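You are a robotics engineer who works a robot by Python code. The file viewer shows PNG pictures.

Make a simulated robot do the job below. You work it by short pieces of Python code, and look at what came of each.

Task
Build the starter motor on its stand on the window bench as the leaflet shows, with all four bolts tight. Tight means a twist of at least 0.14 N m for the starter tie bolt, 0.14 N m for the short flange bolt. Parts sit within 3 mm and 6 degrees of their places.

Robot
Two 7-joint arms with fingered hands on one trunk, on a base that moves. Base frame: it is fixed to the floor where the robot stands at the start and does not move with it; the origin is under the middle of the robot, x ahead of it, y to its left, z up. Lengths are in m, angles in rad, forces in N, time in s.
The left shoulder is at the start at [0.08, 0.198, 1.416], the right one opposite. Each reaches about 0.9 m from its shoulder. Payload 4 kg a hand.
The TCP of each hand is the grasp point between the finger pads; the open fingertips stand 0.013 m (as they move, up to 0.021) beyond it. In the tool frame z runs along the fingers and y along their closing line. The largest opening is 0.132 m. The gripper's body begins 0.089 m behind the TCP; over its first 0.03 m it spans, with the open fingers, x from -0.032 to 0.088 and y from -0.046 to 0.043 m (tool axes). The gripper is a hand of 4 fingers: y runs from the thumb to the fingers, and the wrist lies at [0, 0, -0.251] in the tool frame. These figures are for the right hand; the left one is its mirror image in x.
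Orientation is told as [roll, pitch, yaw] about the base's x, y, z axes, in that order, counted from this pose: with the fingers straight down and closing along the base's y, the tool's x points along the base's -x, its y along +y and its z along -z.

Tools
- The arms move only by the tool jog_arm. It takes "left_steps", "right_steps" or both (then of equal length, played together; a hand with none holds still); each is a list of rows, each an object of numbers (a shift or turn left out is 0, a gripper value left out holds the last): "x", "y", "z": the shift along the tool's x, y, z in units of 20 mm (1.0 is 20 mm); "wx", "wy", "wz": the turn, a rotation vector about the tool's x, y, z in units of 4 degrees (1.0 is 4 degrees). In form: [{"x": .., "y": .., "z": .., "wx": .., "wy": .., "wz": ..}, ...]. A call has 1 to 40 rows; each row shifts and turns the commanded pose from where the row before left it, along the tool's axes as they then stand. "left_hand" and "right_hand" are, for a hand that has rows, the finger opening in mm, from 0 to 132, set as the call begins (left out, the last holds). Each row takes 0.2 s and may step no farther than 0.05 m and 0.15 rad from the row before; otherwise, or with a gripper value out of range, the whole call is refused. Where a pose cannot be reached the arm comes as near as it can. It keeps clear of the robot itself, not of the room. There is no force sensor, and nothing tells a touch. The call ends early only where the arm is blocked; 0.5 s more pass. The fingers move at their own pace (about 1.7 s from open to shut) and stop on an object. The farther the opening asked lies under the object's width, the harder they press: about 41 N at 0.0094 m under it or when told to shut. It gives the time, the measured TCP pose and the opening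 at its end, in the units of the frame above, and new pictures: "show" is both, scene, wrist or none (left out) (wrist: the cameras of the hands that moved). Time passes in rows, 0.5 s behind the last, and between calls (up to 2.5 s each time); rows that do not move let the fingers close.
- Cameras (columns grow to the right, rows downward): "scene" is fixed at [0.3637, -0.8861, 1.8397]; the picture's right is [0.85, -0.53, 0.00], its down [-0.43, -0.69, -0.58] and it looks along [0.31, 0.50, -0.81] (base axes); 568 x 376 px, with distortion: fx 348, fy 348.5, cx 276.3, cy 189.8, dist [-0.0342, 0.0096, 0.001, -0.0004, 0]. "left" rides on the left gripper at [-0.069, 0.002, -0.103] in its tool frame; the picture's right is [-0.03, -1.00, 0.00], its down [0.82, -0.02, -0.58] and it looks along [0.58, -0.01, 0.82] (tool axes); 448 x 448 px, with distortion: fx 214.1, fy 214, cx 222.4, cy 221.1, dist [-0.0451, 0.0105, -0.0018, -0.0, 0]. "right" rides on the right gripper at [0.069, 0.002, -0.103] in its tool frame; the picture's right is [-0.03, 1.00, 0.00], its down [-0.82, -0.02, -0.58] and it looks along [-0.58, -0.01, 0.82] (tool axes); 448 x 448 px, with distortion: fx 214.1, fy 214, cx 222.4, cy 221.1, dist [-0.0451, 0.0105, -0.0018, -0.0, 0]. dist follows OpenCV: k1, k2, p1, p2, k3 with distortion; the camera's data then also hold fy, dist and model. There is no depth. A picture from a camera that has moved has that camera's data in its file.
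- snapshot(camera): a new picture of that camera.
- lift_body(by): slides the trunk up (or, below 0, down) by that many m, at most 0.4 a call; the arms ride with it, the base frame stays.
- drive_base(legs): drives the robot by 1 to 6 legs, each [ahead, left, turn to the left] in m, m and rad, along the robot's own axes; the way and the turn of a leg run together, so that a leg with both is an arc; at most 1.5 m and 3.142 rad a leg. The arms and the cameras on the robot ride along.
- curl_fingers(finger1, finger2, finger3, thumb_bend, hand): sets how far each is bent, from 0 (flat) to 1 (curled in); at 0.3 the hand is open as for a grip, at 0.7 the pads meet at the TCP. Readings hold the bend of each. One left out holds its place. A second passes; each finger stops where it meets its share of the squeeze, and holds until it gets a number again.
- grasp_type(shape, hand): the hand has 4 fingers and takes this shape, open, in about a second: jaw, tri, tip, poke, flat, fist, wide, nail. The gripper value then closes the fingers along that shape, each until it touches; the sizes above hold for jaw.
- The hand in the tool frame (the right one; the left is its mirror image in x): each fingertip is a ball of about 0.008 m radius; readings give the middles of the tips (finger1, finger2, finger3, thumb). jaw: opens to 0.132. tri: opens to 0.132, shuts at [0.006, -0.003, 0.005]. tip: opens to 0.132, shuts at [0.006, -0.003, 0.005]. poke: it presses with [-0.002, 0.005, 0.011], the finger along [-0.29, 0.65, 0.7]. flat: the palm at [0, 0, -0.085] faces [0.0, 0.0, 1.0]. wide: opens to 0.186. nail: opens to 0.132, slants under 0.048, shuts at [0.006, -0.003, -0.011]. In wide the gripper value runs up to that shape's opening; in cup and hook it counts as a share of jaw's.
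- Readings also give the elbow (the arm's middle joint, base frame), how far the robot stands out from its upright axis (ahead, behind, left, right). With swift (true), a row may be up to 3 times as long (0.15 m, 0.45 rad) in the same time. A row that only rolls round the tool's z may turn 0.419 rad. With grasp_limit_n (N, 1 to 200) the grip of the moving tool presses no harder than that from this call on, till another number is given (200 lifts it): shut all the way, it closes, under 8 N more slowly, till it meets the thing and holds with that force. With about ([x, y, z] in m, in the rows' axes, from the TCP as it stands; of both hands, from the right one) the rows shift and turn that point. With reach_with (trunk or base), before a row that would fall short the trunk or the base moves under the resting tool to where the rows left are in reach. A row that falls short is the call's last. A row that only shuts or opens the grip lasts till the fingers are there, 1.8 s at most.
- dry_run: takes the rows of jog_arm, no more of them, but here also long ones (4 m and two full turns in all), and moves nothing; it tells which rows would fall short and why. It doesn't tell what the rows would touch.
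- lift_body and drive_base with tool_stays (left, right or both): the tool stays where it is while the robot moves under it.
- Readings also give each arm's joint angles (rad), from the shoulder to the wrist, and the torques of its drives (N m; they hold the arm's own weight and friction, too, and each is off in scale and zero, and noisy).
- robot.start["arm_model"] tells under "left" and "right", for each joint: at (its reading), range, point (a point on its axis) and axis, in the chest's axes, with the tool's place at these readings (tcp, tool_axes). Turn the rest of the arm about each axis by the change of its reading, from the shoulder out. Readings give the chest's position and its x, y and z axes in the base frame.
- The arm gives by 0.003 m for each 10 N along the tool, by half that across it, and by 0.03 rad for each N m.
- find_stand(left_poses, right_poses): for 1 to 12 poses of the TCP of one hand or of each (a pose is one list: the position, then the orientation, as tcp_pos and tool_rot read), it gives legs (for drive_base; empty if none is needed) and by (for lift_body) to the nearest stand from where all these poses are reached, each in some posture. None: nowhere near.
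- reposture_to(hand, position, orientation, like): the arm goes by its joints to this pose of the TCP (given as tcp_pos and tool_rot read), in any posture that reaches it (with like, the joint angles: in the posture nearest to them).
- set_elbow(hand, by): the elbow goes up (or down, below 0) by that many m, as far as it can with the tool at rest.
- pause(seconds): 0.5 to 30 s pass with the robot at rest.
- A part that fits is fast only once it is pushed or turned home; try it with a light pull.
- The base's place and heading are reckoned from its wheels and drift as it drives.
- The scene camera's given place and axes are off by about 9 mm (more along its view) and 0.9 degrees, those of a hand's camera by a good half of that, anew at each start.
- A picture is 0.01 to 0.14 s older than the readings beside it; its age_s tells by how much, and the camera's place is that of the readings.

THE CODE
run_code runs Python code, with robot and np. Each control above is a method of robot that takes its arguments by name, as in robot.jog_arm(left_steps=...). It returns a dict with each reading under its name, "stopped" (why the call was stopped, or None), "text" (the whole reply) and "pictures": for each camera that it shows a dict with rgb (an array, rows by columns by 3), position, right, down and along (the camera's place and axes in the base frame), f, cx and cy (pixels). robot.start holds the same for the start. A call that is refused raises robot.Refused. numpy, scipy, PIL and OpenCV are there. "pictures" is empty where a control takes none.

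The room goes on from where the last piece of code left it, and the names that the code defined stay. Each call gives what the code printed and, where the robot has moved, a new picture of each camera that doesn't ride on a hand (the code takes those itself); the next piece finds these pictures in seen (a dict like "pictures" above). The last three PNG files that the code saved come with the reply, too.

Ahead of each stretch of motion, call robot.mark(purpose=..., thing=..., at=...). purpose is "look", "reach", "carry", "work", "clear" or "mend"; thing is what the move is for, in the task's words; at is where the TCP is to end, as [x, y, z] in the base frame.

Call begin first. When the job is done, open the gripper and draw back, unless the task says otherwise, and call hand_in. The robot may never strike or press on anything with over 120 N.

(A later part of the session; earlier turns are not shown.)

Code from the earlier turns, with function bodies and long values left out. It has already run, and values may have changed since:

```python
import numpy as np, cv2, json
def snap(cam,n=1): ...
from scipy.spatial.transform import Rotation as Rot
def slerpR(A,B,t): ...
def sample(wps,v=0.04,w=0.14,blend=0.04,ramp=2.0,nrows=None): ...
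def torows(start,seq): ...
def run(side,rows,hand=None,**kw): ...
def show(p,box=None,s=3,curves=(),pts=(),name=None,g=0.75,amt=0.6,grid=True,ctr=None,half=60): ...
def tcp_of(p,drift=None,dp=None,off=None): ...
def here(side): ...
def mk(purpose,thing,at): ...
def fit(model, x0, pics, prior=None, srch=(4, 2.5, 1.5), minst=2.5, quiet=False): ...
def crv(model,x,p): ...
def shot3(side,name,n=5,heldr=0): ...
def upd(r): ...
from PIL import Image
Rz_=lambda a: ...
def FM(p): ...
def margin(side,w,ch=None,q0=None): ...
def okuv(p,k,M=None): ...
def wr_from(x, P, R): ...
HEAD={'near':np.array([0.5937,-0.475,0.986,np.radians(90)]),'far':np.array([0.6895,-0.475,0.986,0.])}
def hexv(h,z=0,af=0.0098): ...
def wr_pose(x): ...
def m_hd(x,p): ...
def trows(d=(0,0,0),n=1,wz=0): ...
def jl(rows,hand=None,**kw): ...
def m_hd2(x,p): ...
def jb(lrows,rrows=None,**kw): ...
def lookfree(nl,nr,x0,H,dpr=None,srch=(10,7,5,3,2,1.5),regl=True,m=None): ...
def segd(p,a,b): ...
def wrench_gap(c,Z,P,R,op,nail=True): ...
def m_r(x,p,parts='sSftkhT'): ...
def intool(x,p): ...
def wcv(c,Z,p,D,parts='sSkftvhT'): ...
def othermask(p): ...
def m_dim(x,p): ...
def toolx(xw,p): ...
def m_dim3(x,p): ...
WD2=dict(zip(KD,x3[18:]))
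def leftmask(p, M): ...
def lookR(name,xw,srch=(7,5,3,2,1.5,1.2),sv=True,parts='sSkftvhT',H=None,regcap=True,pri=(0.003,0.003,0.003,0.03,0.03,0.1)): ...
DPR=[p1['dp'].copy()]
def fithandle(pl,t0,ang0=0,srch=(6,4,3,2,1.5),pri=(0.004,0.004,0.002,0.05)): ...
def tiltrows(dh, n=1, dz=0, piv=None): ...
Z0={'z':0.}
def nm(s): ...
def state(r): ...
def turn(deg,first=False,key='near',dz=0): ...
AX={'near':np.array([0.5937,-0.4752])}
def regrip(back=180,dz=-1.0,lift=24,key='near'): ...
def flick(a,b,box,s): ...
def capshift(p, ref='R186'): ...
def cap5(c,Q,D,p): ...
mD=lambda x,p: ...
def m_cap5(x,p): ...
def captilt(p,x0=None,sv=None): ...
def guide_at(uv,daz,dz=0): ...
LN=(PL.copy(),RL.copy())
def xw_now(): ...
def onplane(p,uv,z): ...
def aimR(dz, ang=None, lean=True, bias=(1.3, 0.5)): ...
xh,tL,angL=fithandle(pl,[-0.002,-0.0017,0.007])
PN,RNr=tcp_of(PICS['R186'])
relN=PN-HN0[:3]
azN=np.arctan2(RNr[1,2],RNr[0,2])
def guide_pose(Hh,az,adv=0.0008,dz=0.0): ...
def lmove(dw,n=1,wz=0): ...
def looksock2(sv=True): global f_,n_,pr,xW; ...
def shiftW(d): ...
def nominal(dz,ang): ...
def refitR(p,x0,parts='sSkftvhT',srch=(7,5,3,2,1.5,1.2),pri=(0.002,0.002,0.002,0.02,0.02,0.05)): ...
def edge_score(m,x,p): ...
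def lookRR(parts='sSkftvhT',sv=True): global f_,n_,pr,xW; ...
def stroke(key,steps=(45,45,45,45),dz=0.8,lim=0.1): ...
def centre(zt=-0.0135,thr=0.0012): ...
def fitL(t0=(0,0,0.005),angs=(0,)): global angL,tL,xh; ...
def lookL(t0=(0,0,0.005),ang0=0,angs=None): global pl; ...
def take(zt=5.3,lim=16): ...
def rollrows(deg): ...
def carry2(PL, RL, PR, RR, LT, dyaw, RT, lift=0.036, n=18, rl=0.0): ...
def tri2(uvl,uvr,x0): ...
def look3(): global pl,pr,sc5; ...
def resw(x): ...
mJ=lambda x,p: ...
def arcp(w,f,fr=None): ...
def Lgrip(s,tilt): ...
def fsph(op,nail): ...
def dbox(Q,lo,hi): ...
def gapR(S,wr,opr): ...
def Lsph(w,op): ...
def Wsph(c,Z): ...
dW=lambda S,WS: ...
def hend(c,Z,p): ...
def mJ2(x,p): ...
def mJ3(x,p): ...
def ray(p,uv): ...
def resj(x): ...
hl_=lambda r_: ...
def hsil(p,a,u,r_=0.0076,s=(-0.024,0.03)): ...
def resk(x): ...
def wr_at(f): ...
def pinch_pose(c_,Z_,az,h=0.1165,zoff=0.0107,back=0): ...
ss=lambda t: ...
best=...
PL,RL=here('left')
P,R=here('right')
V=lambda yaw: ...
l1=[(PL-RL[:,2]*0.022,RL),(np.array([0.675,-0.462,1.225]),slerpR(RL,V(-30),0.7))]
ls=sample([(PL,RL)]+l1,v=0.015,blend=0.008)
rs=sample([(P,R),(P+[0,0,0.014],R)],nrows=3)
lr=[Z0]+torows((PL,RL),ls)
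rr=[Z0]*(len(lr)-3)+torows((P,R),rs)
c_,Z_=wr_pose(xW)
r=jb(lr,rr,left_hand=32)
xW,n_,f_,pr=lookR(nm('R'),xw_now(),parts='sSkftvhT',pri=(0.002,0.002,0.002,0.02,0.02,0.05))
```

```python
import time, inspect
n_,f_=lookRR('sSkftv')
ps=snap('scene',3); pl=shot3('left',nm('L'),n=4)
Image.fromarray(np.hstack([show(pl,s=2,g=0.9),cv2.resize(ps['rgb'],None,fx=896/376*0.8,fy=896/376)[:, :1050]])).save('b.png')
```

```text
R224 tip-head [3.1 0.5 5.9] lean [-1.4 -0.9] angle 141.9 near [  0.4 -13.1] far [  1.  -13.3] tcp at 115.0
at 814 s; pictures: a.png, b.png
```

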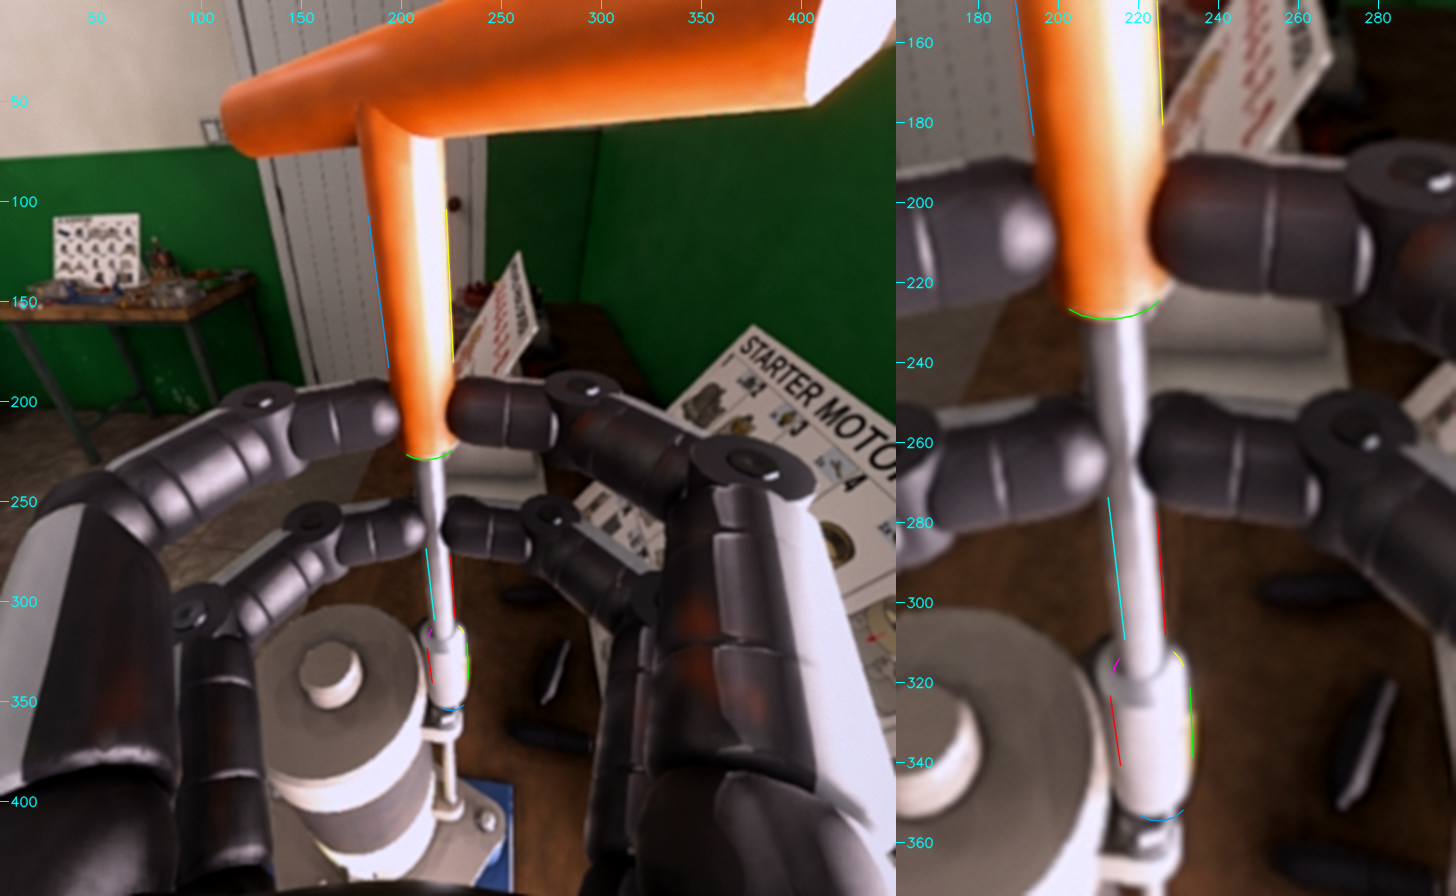

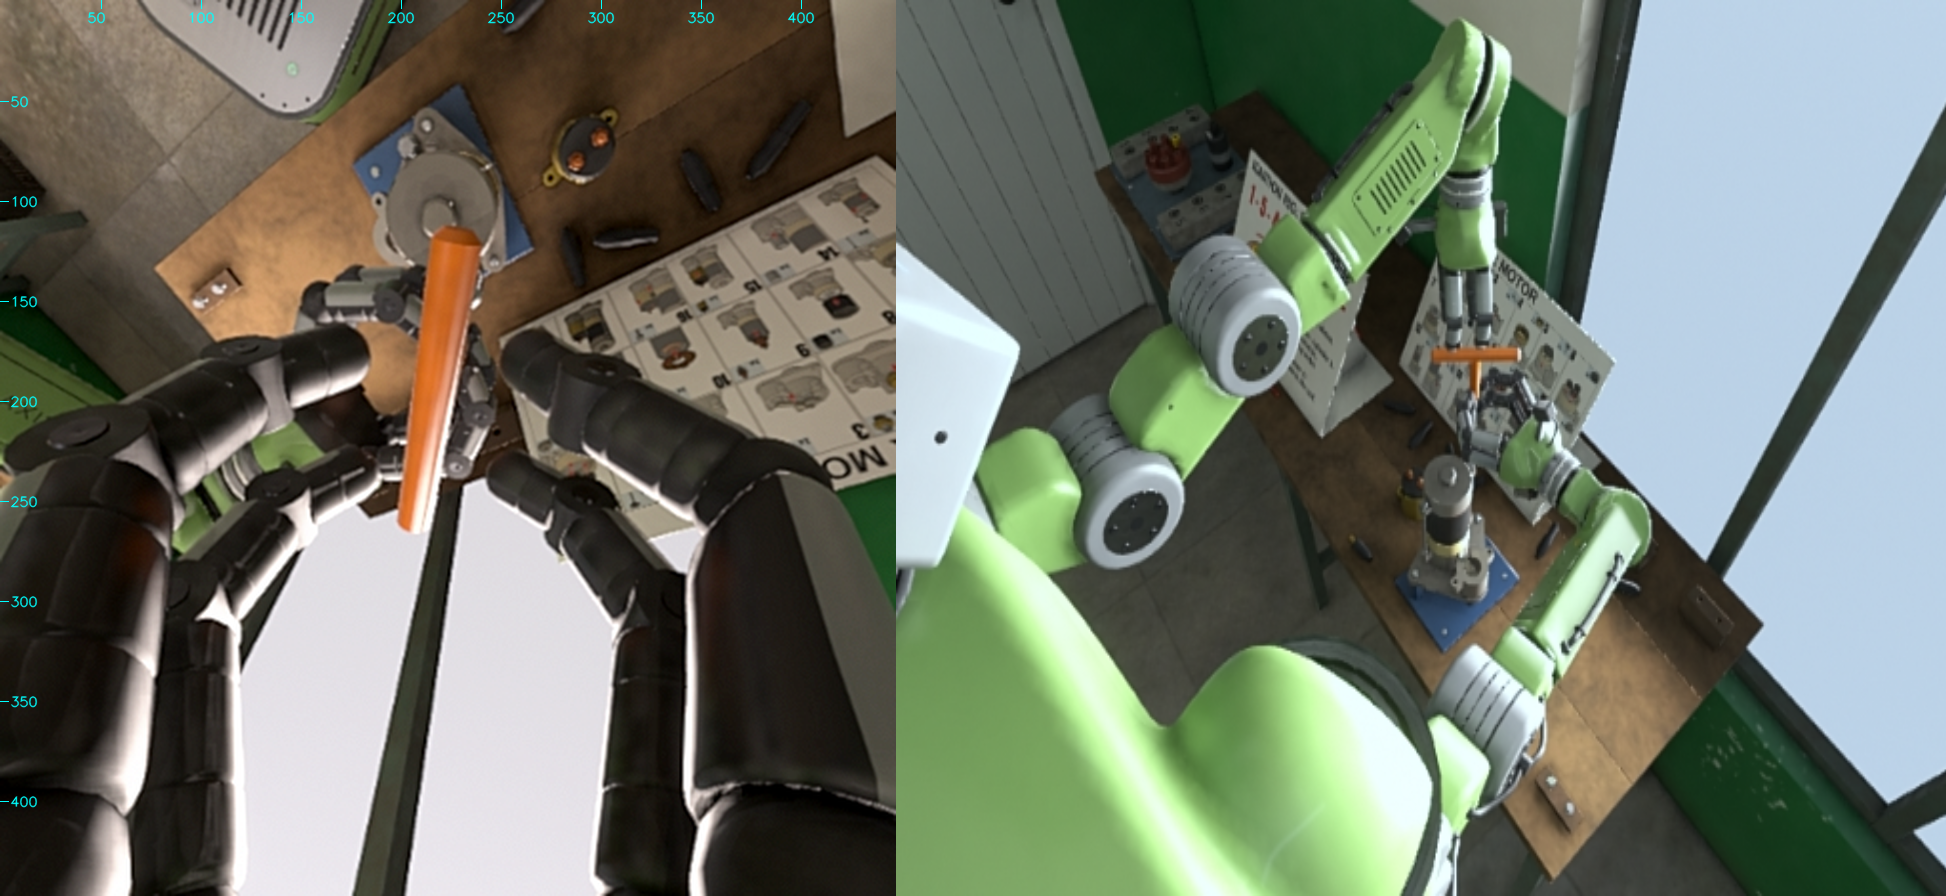

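```python
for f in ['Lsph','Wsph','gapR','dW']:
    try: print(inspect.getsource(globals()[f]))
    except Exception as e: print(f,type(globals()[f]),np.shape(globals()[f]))
print(here('left')[0].round(4),here('left')[1].round(3)); print(here('right')[0].round(4),here('right')[1].round(3)); print(tcp_of(pr)[0]-here('right')[0]); print(np.degrees(azN),relN,RNr.round(3))
```

```text
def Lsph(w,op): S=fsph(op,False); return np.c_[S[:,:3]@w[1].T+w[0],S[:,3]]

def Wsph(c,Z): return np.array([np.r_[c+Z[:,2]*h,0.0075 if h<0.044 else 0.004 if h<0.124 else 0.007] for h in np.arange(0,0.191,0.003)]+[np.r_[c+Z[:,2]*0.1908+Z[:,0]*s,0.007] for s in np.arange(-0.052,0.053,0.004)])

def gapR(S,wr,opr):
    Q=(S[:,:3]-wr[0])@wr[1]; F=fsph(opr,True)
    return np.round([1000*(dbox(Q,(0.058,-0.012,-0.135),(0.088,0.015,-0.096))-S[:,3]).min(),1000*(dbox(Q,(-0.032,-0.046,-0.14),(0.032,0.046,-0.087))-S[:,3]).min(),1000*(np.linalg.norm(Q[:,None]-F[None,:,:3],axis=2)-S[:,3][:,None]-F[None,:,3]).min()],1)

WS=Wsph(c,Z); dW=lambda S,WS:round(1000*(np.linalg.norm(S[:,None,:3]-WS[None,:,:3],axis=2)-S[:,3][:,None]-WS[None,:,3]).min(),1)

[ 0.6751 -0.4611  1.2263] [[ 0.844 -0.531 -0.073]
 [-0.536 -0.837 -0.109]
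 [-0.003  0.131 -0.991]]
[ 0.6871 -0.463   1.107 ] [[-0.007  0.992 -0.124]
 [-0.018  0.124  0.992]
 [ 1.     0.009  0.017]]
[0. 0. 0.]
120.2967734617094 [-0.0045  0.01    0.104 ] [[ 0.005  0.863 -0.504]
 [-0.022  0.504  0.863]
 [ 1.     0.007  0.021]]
at 814 s; pictures: none, as the robot has not moved
```

```python
xW[:]=0.5*xW+0.5*np.r_[0.6926,-0.4758,0.9926,-0.0256,-0.0106,2.4761]
XT=toolx(xW,pr); print(XT)
H=HEAD['near']
wr1=aimR(0.004,130); w0=here('right')
print(wr1[0].round(4),np.degrees(np.arctan2(wr1[1][1,2],wr1[1][0,2])))
f0=np.array([0,1.,0])
def mid(t,dz,dv): return (w0[0]+(wr1[0]-w0[0])*[t,t,0]+[0,dv,dz],slerpR(w0[1],wr1[1],t))
rw=[mid(0.02,0.007,-0.002),mid(0.3,0.008,-0.031),mid(0.7,0.008,-0.031),mid(1,0.006,0),wr1]
sr=sample([w0]+rw,v=0.018,blend=0.012); print(len(sr))
l0=here('left'); 
lw=[(np.array([0.672,-0.466,1.232]),V(10)),(np.array([0.635,-0.475,1.222]),V(80)),(np.array([0.594,-0.475,1.203]),V(130))]
sl=sample([l0]+lw,v=0.02,w=0.145,blend=0.02); print(len(sl))
for w in lw: print(margin('left',w))
for w in rw: print(margin('right',w))
for i in range(max(len(sl),len(sr))):
    a=sl[min(i,len(sl)-1)]; b=sr[min(i,len(sr)-1)]
    c,Z=wr_from(XT,b[0]+DPR[0][:3]*0,b[1]); 
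    print(i,c.round(3),'boss',round(np.hypot(c[0]-0.642,c[1]+0.4753),3),'L-wrench',dW(Lsph(a,0.032),Wsph(c,Z)),gapR(Lsph(a,0.032),b,0.008))
```

```text
[-0.1146  0.0027 -0.0145 -0.7894  0.0005 -0.0192]
[ 0.5945 -0.4627  1.1015] 85.24349792348788
10
22
(np.float64(0.17), array([-0.44,  0.9 ,  0.9 ,  0.21,  2.  ,  2.69,  0.62]), np.float64(0.0))
(np.float64(0.11), array([-0.46,  0.66,  1.22,  0.15,  1.95,  2.75,  1.8 ]), np.float64(0.0))
(np.float64(0.097), array([-0.46,  0.39,  1.51,  0.13,  1.93,  2.77,  2.66]), np.float64(0.0))
(np.float64(0.733), array([ 0.2 ,  0.27,  0.28,  1.07,  2.13, -1.77,  0.59]), np.float64(0.0))
(np.float64(0.743), array([ 0.25,  0.11,  0.29,  1.29,  2.12, -1.75,  0.66]), np.float64(0.0))
(np.float64(0.821), array([ 0.22, -0.11,  0.37,  1.46,  2.04, -1.61,  0.64]), np.float64(0.0))
(np.float64(0.902), array([ 0.1 , -0.25,  0.45,  1.52,  1.93, -1.38,  0.56]), np.float64(0.0))
(np.float64(0.901), array([ 0.1 , -0.25,  0.45,  1.48,  1.95, -1.38,  0.51]), np.float64(0.0))
0 [ 0.691 -0.476  0.996] boss 0.049 L-wrench 20.8 [ 74.3 101.8  76.1]
1 [ 0.683 -0.484  0.999] boss 0.042 L-wrench 18.8 [ 78.6 105.3  74.7]
2 [ 0.672 -0.496  1.   ] boss 0.037 L-wrench 22.7 [ 87.5 114.6  76.6]
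3 [ 0.658 -0.505  1.   ] boss 0.033 L-wrench 29.6 [ 95.2 121.5  80.6]
4 [ 0.641 -0.505  1.   ] boss 0.03 L-wrench 36.3 [ 96.8 124.3  82.9]
5 [ 0.624 -0.503  1.   ] boss 0.033 L-wrench 42.6 [ 95.  121.9  82.5]
6 [ 0.611 -0.492  0.999] boss 0.035 L-wrench 41.7 [ 90.3 114.3  79.8]
7 [ 0.6   -0.479  0.998] boss 0.043 L-wrench 39.7 [ 85.8 105.9  78.8]
8 [ 0.594 -0.474  0.991] boss 0.048 L-wrench 42.5 [ 86.9 106.2  84.5]
9 [ 0.594 -0.474  0.987] boss 0.048 L-wrench 42.6 [ 86.2 106.9  86.7]
10 [ 0.594 -0.474  0.987] boss 0.048 L-wrench 38.8 [ 83.4 104.5  84.9]
11 [ 0.594 -0.474  0.987] boss 0.048 L-wrench 35.4 [ 80.9 102.4  83.3]
12 [ 0.594 -0.474  0.987] boss 0.048 L-wrench 32.4 [ 78.7 100.6  81.8]
13 [ 0.594 -0.474  0.987] boss 0.048 L-wrench 29.8 [75.2 99.  80.5]
14 [ 0.594 -0.474  0.987] boss 0.048 L-wrench 27.0 [71.7 97.4 78.9]
15 [ 0.594 -0.474  0.987] boss 0.048 L-wrench 23.0 [68.4 94.4 76. ]
16 [ 0.594 -0.474  0.987] boss 0.048 L-wrench 19.1 [65.4 91.1 72.8]
17 [ 0.594 -0.474  0.987] boss 0.048 L-wrench 15.6 [62.2 88.  69.8]
18 [ 0.594 -0.474  0.987] boss 0.048 L-wrench 12.3 [58.5 85.1 66.8]
19 [ 0.594 -0.474  0.987] boss 0.048 L-wrench 8.7 [55.2 82.6 63.9]
20 [ 0.594 -0.474  0.987] boss 0.048 L-wrench 6.6 [52.9 80.8 62. ]
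21 [ 0.594 -0.474  0.987] boss 0.048 L-wrench 6.3 [52.2 80.3 61.4]
at 814 s; pictures: none, as the robot has not moved
```

```python
wr1b=(wr1[0]+[-0.0012,0,0.0005],wr1[1])
rw=[mid(0.02,0.007,-0.002),mid(0.3,0.008,-0.031),mid(0.7,0.008,-0.031),(wr1b[0]+[0,0,0.012],wr1b[1])]
sr=sample([w0]+rw,v=0.016,blend=0.012); sr+=[sr[-1]]+sample([sr[-1],wr1b],v=0.005,ramp=1)
rr=torows(w0,sr); ll=torows(l0,sl); print(len(rr),len(ll))
print(robot.dry_run(left_steps=ll)['text'].split('\n')[0],robot.dry_run(right_steps=rr)['text'].split('\n')[0])
mk('carry','wrench to the near starter tie bolt',wr1b[0])
r=jb(ll,rr); print(r['text'].split('\n')[0])
xW=xw_now(); xh=np.r_[xW[:3]+[0,0,0.1908],xW[5]]
P,R=here('left'); print(P.round(4),here('right')[0].round(4),wr1b[0].round(4))
lookL(t0=R.T@(xh[:3]-P)); n_,f_=lookRR()
show(pl,s=2,curves=crv(m_hd,xh,pl),name='b.png');
```

```text
15 22
every row is in reach every row is in reach
t: 820.0
[ 0.596  -0.4752  1.2018] [ 0.5933 -0.4682  1.1033] [ 0.5933 -0.4627  1.102 ]
L307 handle [ 2.4 -4.8 23.4] turn 1.8 world [ 0.5909 -0.4764  1.1784] 128.2 score 1314
R225 tip-head [-0.6  0.9  6.6] lean [-0.3 -1.3] angle 129.5 near [  0.3 -13. ] far [  0.8 -13.2] tcp at 114.0
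b.png L307 box (0, 0, 448, 448) s 2
at 820 s; pictures: scene, a.png, b.png
```

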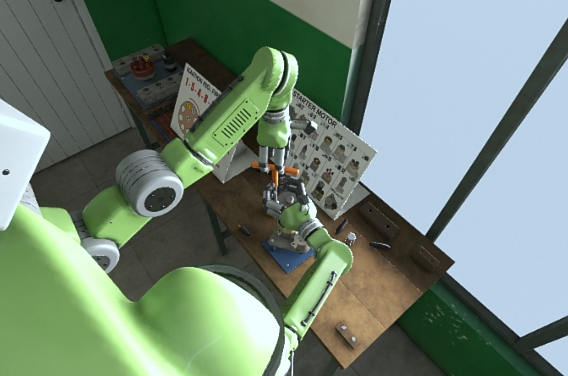

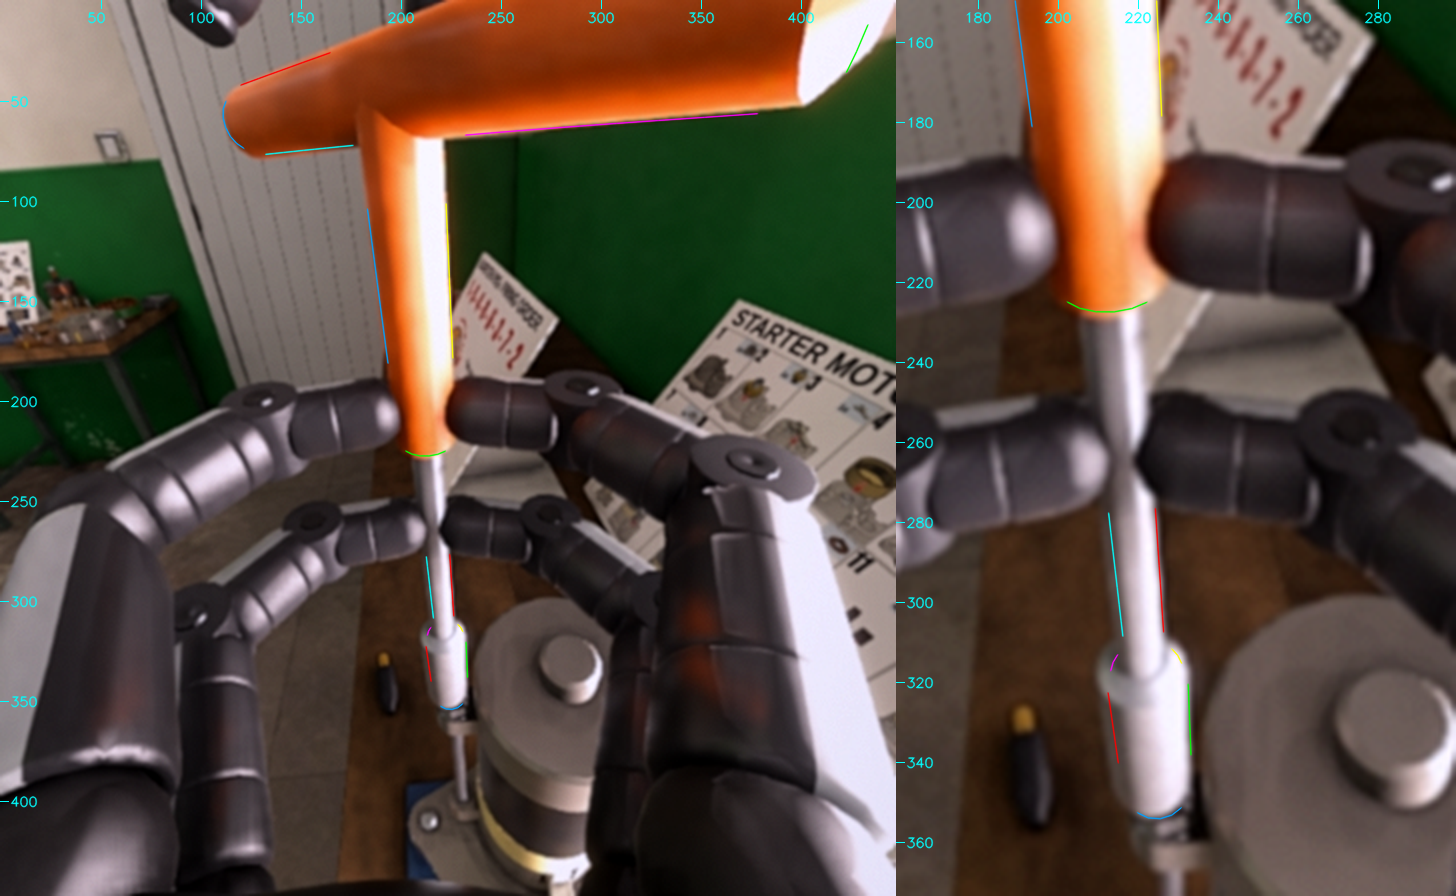

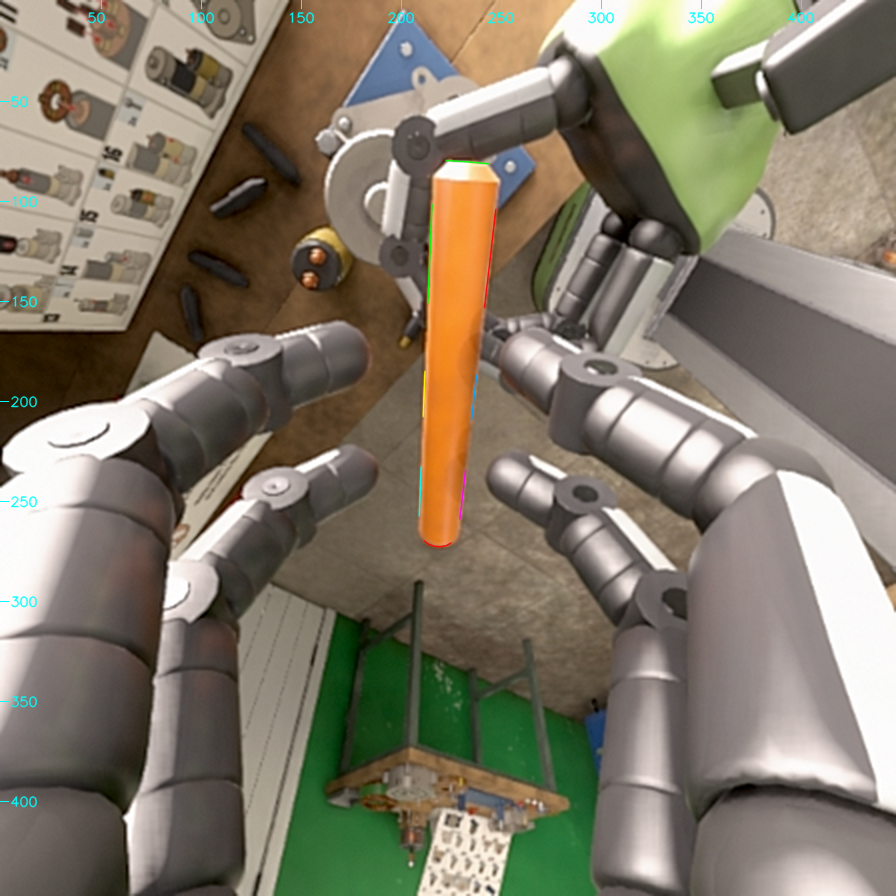

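```python
P,R=here('left'); d=np.array([tL[0]*1000-0.7,tL[1]*1000+0.5,tL[2]*1000-5.0])
mk('reach','wrench handle',P+R@d/1000)
r=jl(trows(d*[0.8,0.8,0.5],1,wz=1.5)+trows(d*[0.2,0.2,0.5],1)); lookL(); print(here('left')[0].round(4))
show(pl,s=2,curves=crv(m_hd,xh,pl),name='b.png');
```

```text
L308 handle [ 3.9 -0.5  7.5] turn 0.4 world [ 0.5882 -0.473   1.1768] 128.1 score 1323
[ 0.5911 -0.4758  1.1842]
b.png L308 box (0, 0, 448, 448) s 2
at 821 s; pictures: scene, b.png
```

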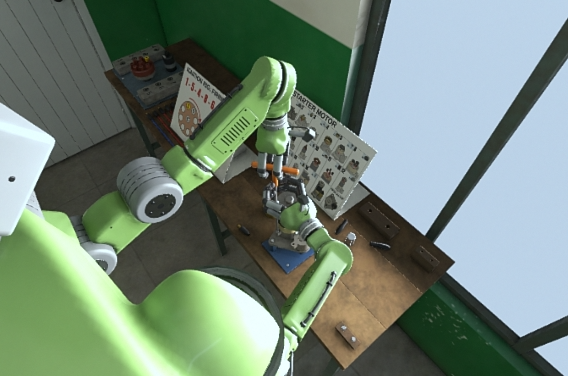

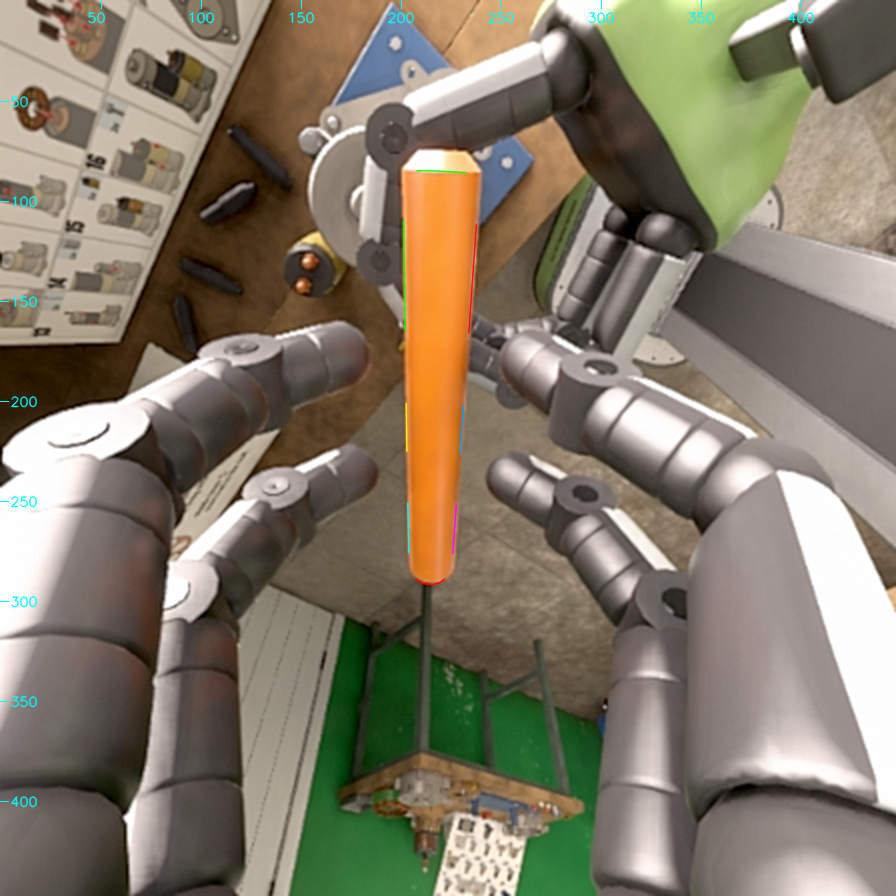

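```python
P,R=tcp_of(pl)
for t0 in ((0.0005,0,0.005),(-0.001,0,0.005)):
    x=fit(m_hd,np.r_[P+R@np.array(t0),np.arctan2(R[1,0],R[0,0])],[pl],prior=(0.004,0.004,0.002,0.06),srch=(3,2,1.5),quiet=True); print((R.T@(x[:3]-P)*1000).round(1),x.round(4),edge_score(m_hd,x,pl))
show(pl,box=(170,60,270,300),s=4,curves=crv(m_hd,x,pl),name='b.png');
```

```text
[ 0.2 -0.7  5.1] [ 0.5904 -0.4761  1.1791  2.2355] 1321.679105758667
[ 0.2 -0.7  5.1] [ 0.5904 -0.4761  1.1792  2.2356] 1321.7515544891357
b.png L308 box (170, 60, 270, 300) s 4
at 821 s; pictures: b.png
```

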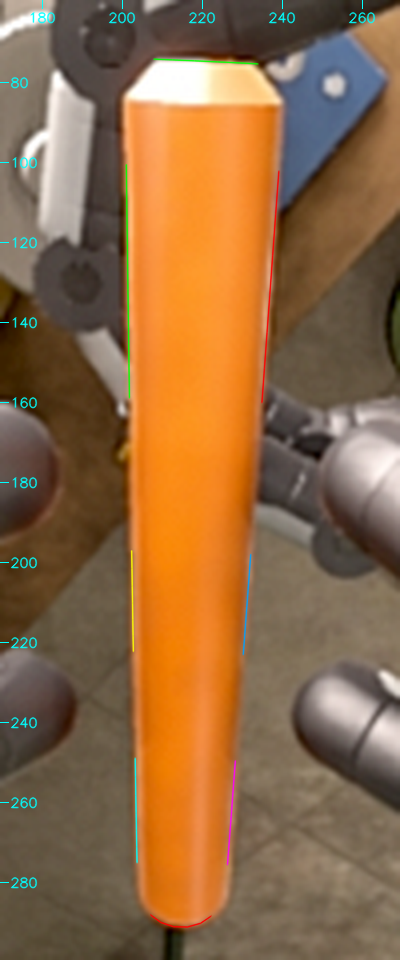

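```python
xh=x; tL=R.T@(x[:3]-P); angL=0.4
r=take(); state(r); lookL(); n_,f_=lookRR('sSkftv')
g=guide_pose(np.r_[H[:2],0.986],85.2); print(g[0].round(4),here('right')[0].round(4),tcp_of(pr)[0].round(4),np.degrees(Rot.from_matrix(here('right')[1].T@g[1]).as_rotvec()).round(1))
```

```text
tau7 0.11 j7 2.545 finger twist 1.3 tips y [ 13.1  13.  -11.5 -13.2] z [4.4 3.8 3.5 4. ]
L309 handle [0.2 0.3 3.7] turn 0.4 world [ 0.5915 -0.4758  1.1797] 128.1 score 1212
R226 tip-head [-1.2  1.6  6.4] lean [ 0.1 -1.4] angle 128.1 near [  0.4 -12.5] far [  0.7 -12.6] tcp at 114.9
[ 0.5958 -0.4635  1.09  ] [ 0.5933 -0.4636  1.1042] [ 0.5933 -0.4636  1.1042] [ 0.  -0.4 -1.2]
at 822 s; pictures: scene, a.png
```

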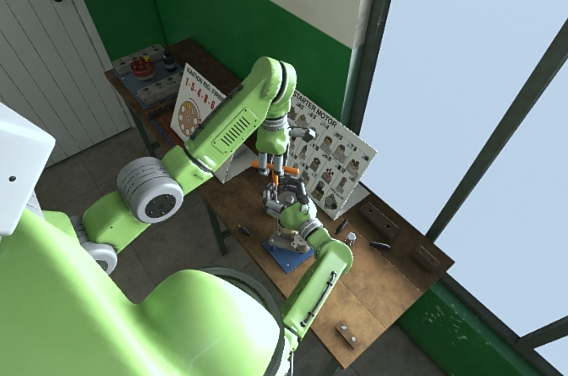

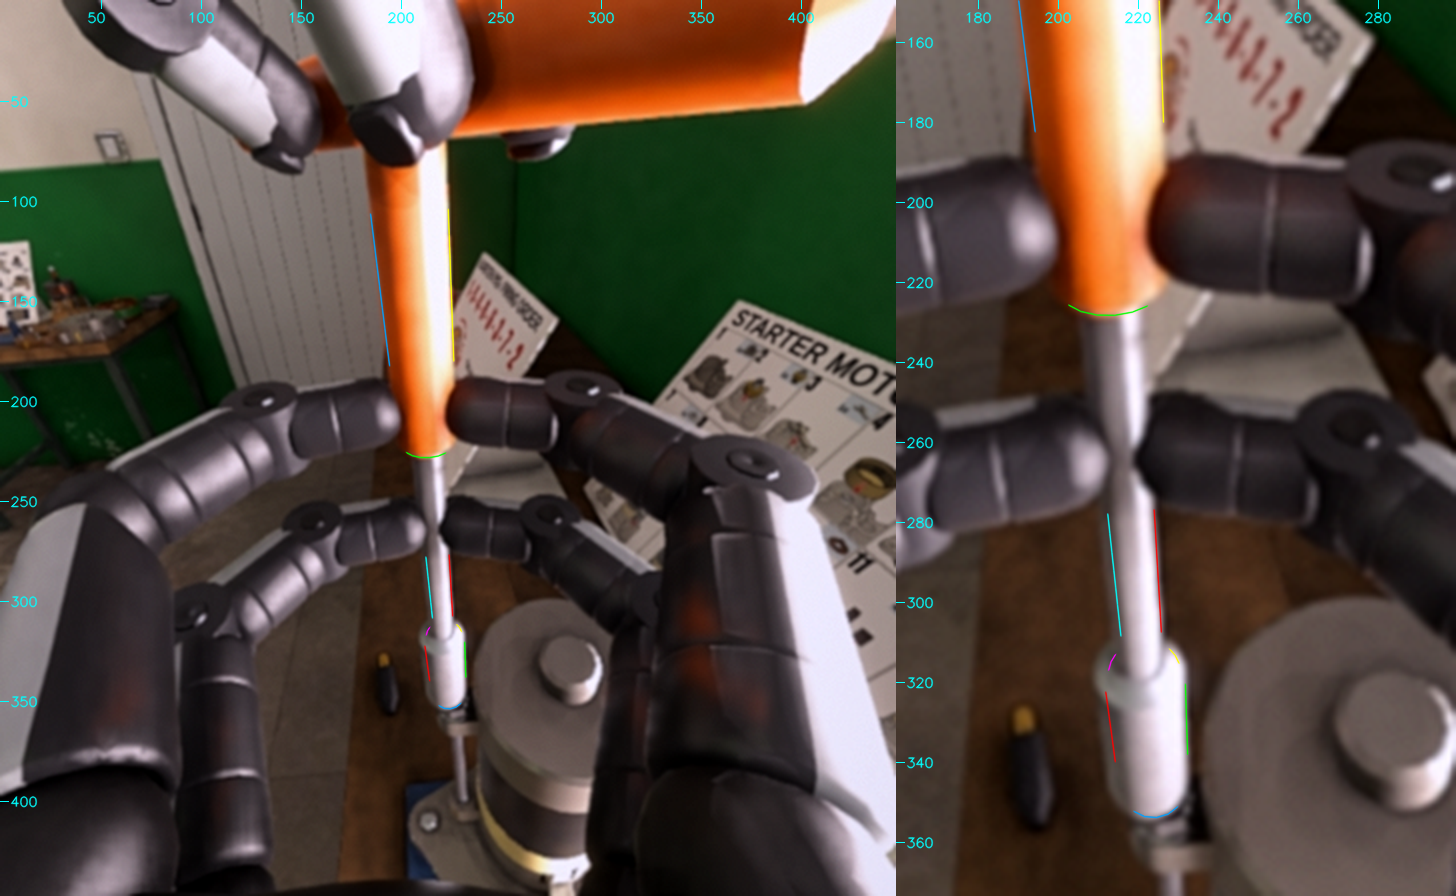

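```python
mk('work','near starter tie bolt',np.r_[AX['near'],1.17])
Pl,Rl=here('left'); Pr,Rr=here('right')
dl=np.array([2.2,0.0,-6.8]); dr=np.array([2.2,-0.3,-6.8])
r=jb(trows(Rl.T@dl,2),trows(Rr.T@dr,2)); state(r)
xW[:3]+=dr/1000; lookL(); n_,f_=lookRR('sSkftv'); print(here('left')[0].round(4),tcp_of(pr)[0].round(4))
show(pr,box=(190,300,270,390),s=9,curves=crv(lambda x,p:wcv(*wr_pose(x),p,WD2,'sSk'),xW,pr)+[hexv(H,0,0.0098)],name='b.png',g=0.9);
```

```text
tau7 0.07 j7 2.557 finger twist 0.5 tips y [ 13.5  13.8 -12.6 -12.9] z [4.1 3.9 4.5 5.5]
L310 handle [0.2 0.6 4.2] turn 0.6 world [ 0.5936 -0.4775  1.172 ] 128.0 score 1224
R227 tip-head [ 1.6  1.2 -0.6] lean [ 0.1 -1.5] angle 128.0 near [  0.3 -12.4] far [  0.7 -12.5] tcp at 115.0
[ 0.5933 -0.4781  1.1762] [ 0.5961 -0.4644  1.0973]
b.png R227 box (190, 300, 270, 390) s 9
at 823 s; pictures: scene, a.png, b.png
```

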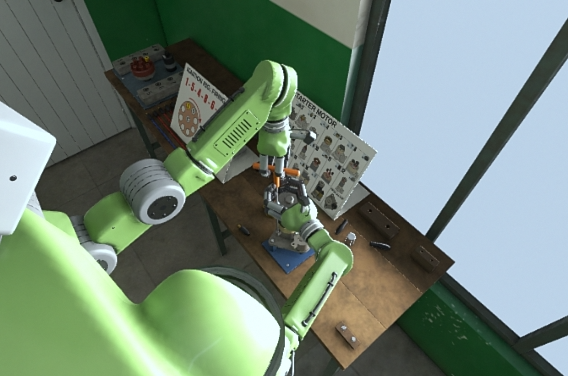

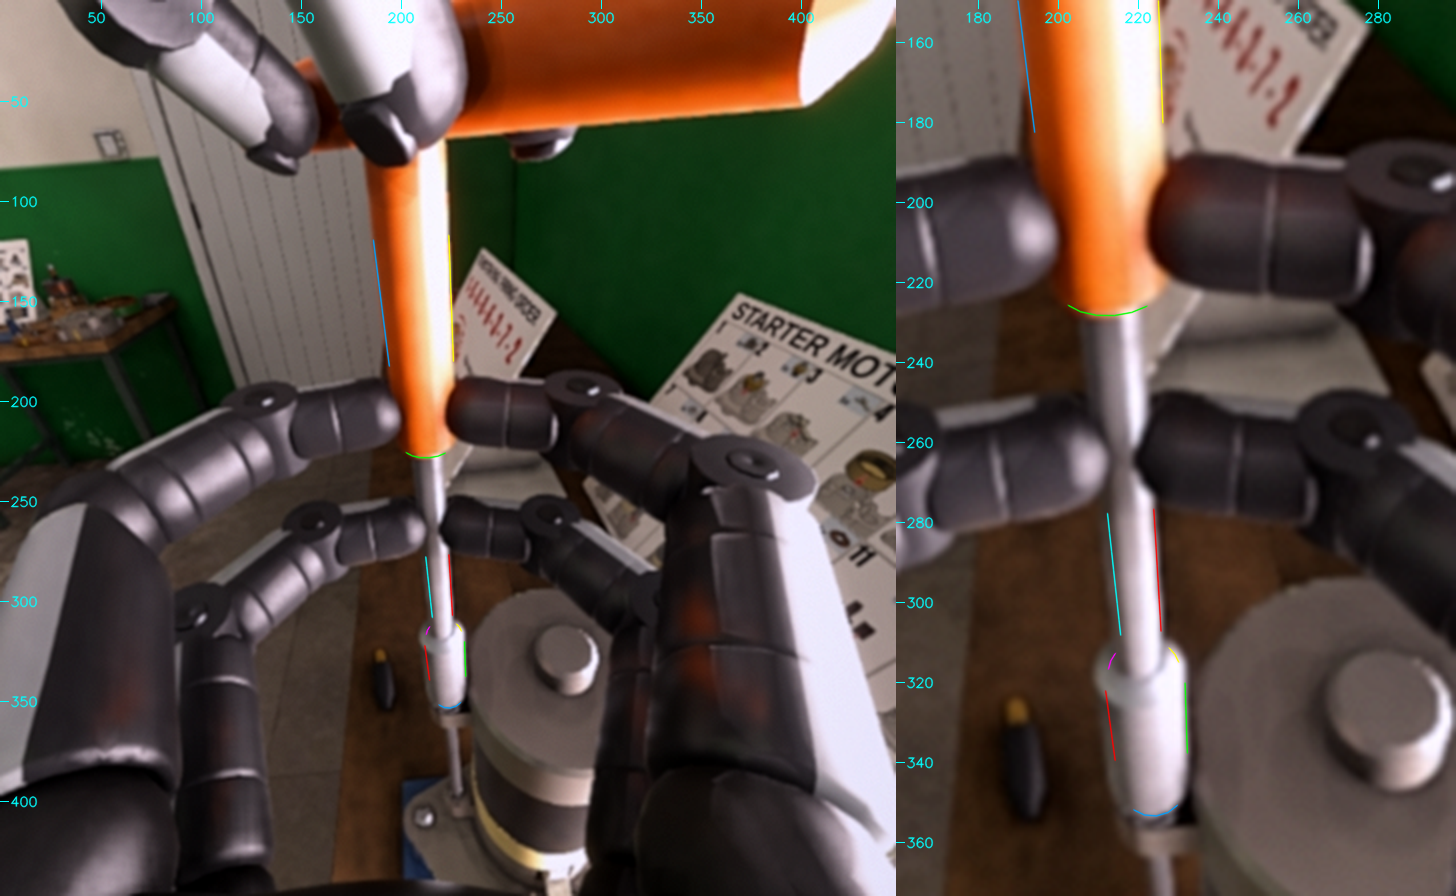

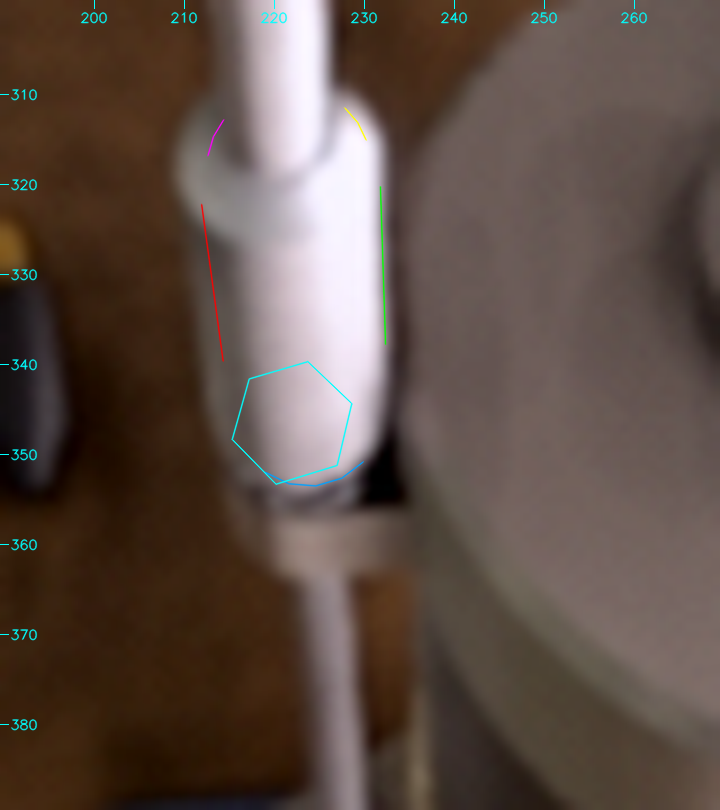

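```python
Pl,Rl=here('left'); Pr,Rr=here('right')
dl=np.array([0,0.3,-3.5]); dr=np.array([0,0,-3.5])
r=jb(trows(Rl.T@dl,1),trows(Rr.T@dr,1)); state(r); print(r['left_joint torques'],r['right_joint torques'])
xW[:3]+=dr/1000; lookL(); n_,f_=lookRR('sSkftv'); print(here('left')[0].round(4),tcp_of(pr)[0].round(4))
show(pr,box=(190,300,270,390),s=9,curves=[hexv(H,0,0.0098)],name='b.png',g=0.9);
```

```text
tau7 0.1 j7 2.562 finger twist -0.3 tips y [ 13.5  12.8 -12.6 -12.9] z [4.1 3.8 4.5 5.5]
[0.02, 19.12, 14.35, 4.58, -0.15, -0.15, 0.1] [-0.24, 6.65, 11.34, 6.88, 1.2, 0.26, 0.09]
L311 handle [0.2 0.4 4. ] turn 0.2 world [ 0.5929 -0.4752  1.1686] 128.3 score 1229
R228 tip-head [ 2.2  1.6 -4.6] lean [ 0.1 -1.6] angle 128.3 near [  0.4 -12.7] far [  0.7 -12.8] tcp at 114.9
[ 0.5926 -0.4756  1.1726] [ 0.5966 -0.4639  1.0931]
b.png R228 box (190, 300, 270, 390) s 9
at 824 s; pictures: scene, a.png, b.png
```

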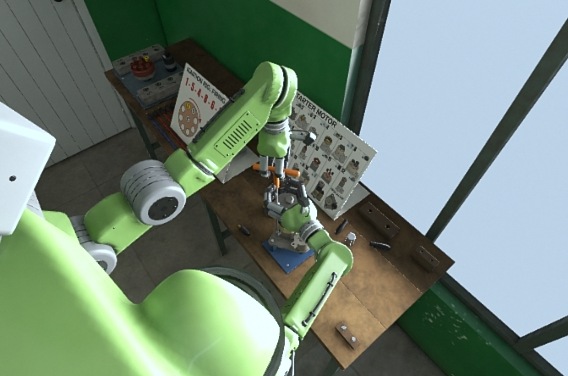

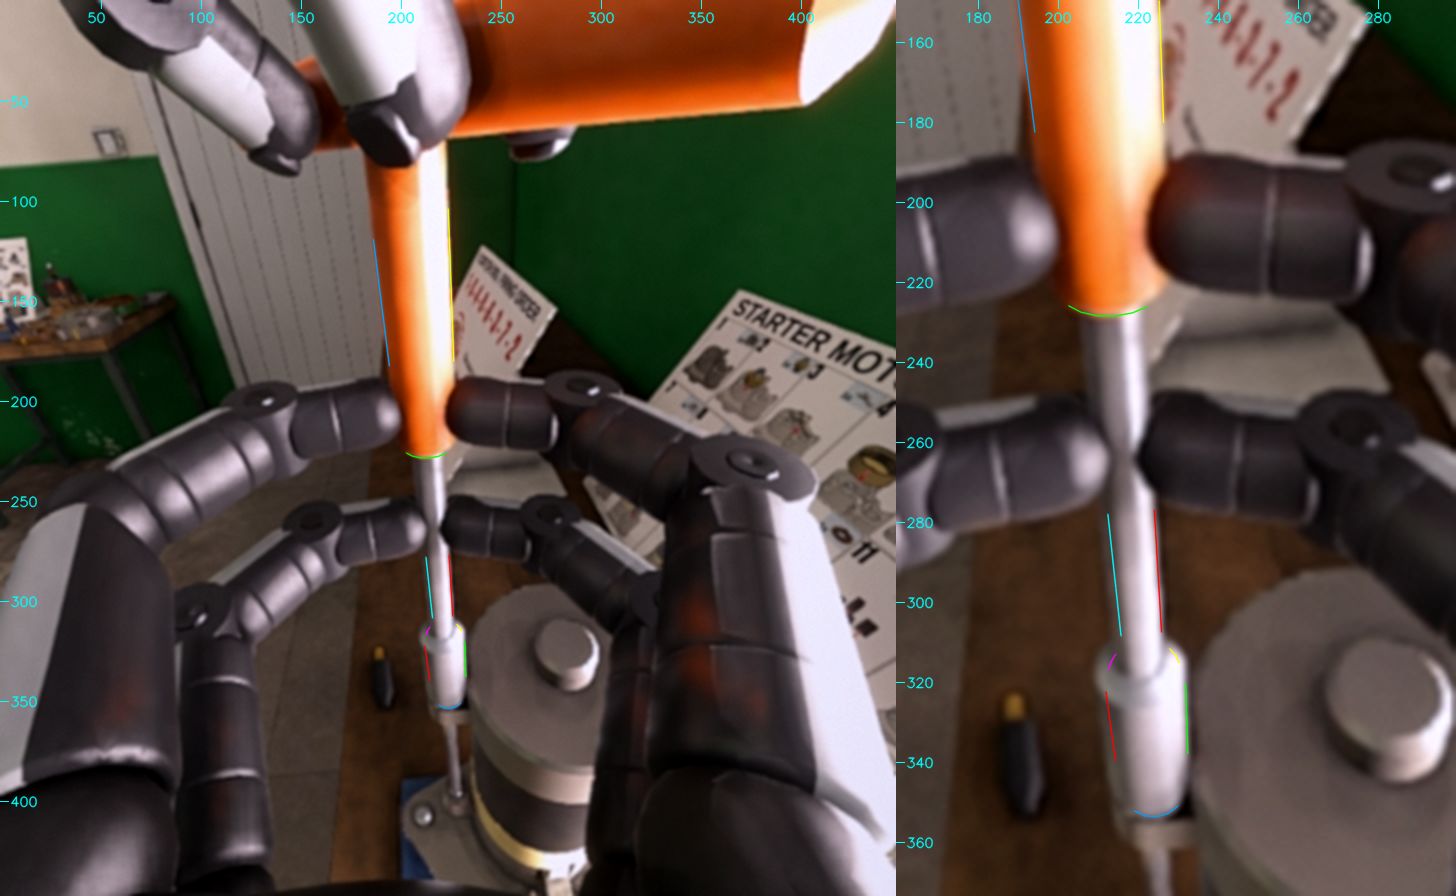

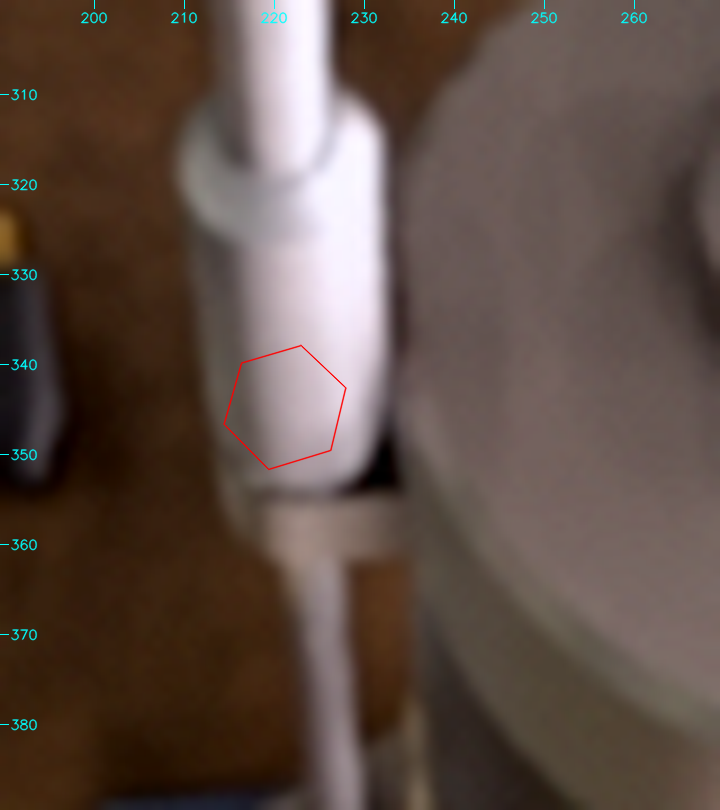

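```python
Pl,Rl=here('left'); Pr,Rr=here('right')
dl=np.array([0.5,0.0,-3.6]); dr=np.array([-0.6,0.6,-3.0])
r=jb(trows(Rl.T@dl,2),trows(Rr.T@dr,2),right_hand=30); state(r); print(r['left_joint torques'])
xW[:3]+=dl/1000; lookL(); n_,f_=lookRR('sSkftv'); print(here('left')[0].round(4),tcp_of(pr)[0].round(4))
show(pr,box=(190,280,330,400),s=7,curves=[hexv(H,0,0.0098)],name='b.png',g=0.9);
```

```text
tau7 0.13 j7 2.566 finger twist 0.6 tips y [ 13.5  13.9 -12.6 -12.9] z [4.1 4.2 4.5 5.5]
[-0.66, 20.69, 14.3, 5.01, 0.16, -0.14, 0.13]
L312 handle [0.2 0.5 4.2] turn 0.3 world [ 0.5939 -0.4752  1.1644] 128.2 score 1232
R229 tip-head [ 1.9  1.7 -7.9] lean [ 0.1 -1.9] angle 128.2 near [  2.1 -13.3] far [  2.4 -13.2] tcp at 115.4
[ 0.5936 -0.4757  1.1686] [ 0.5947 -0.4637  1.0903]
b.png R229 box (190, 280, 330, 400) s 7
at 825 s; pictures: scene, a.png, b.png
```

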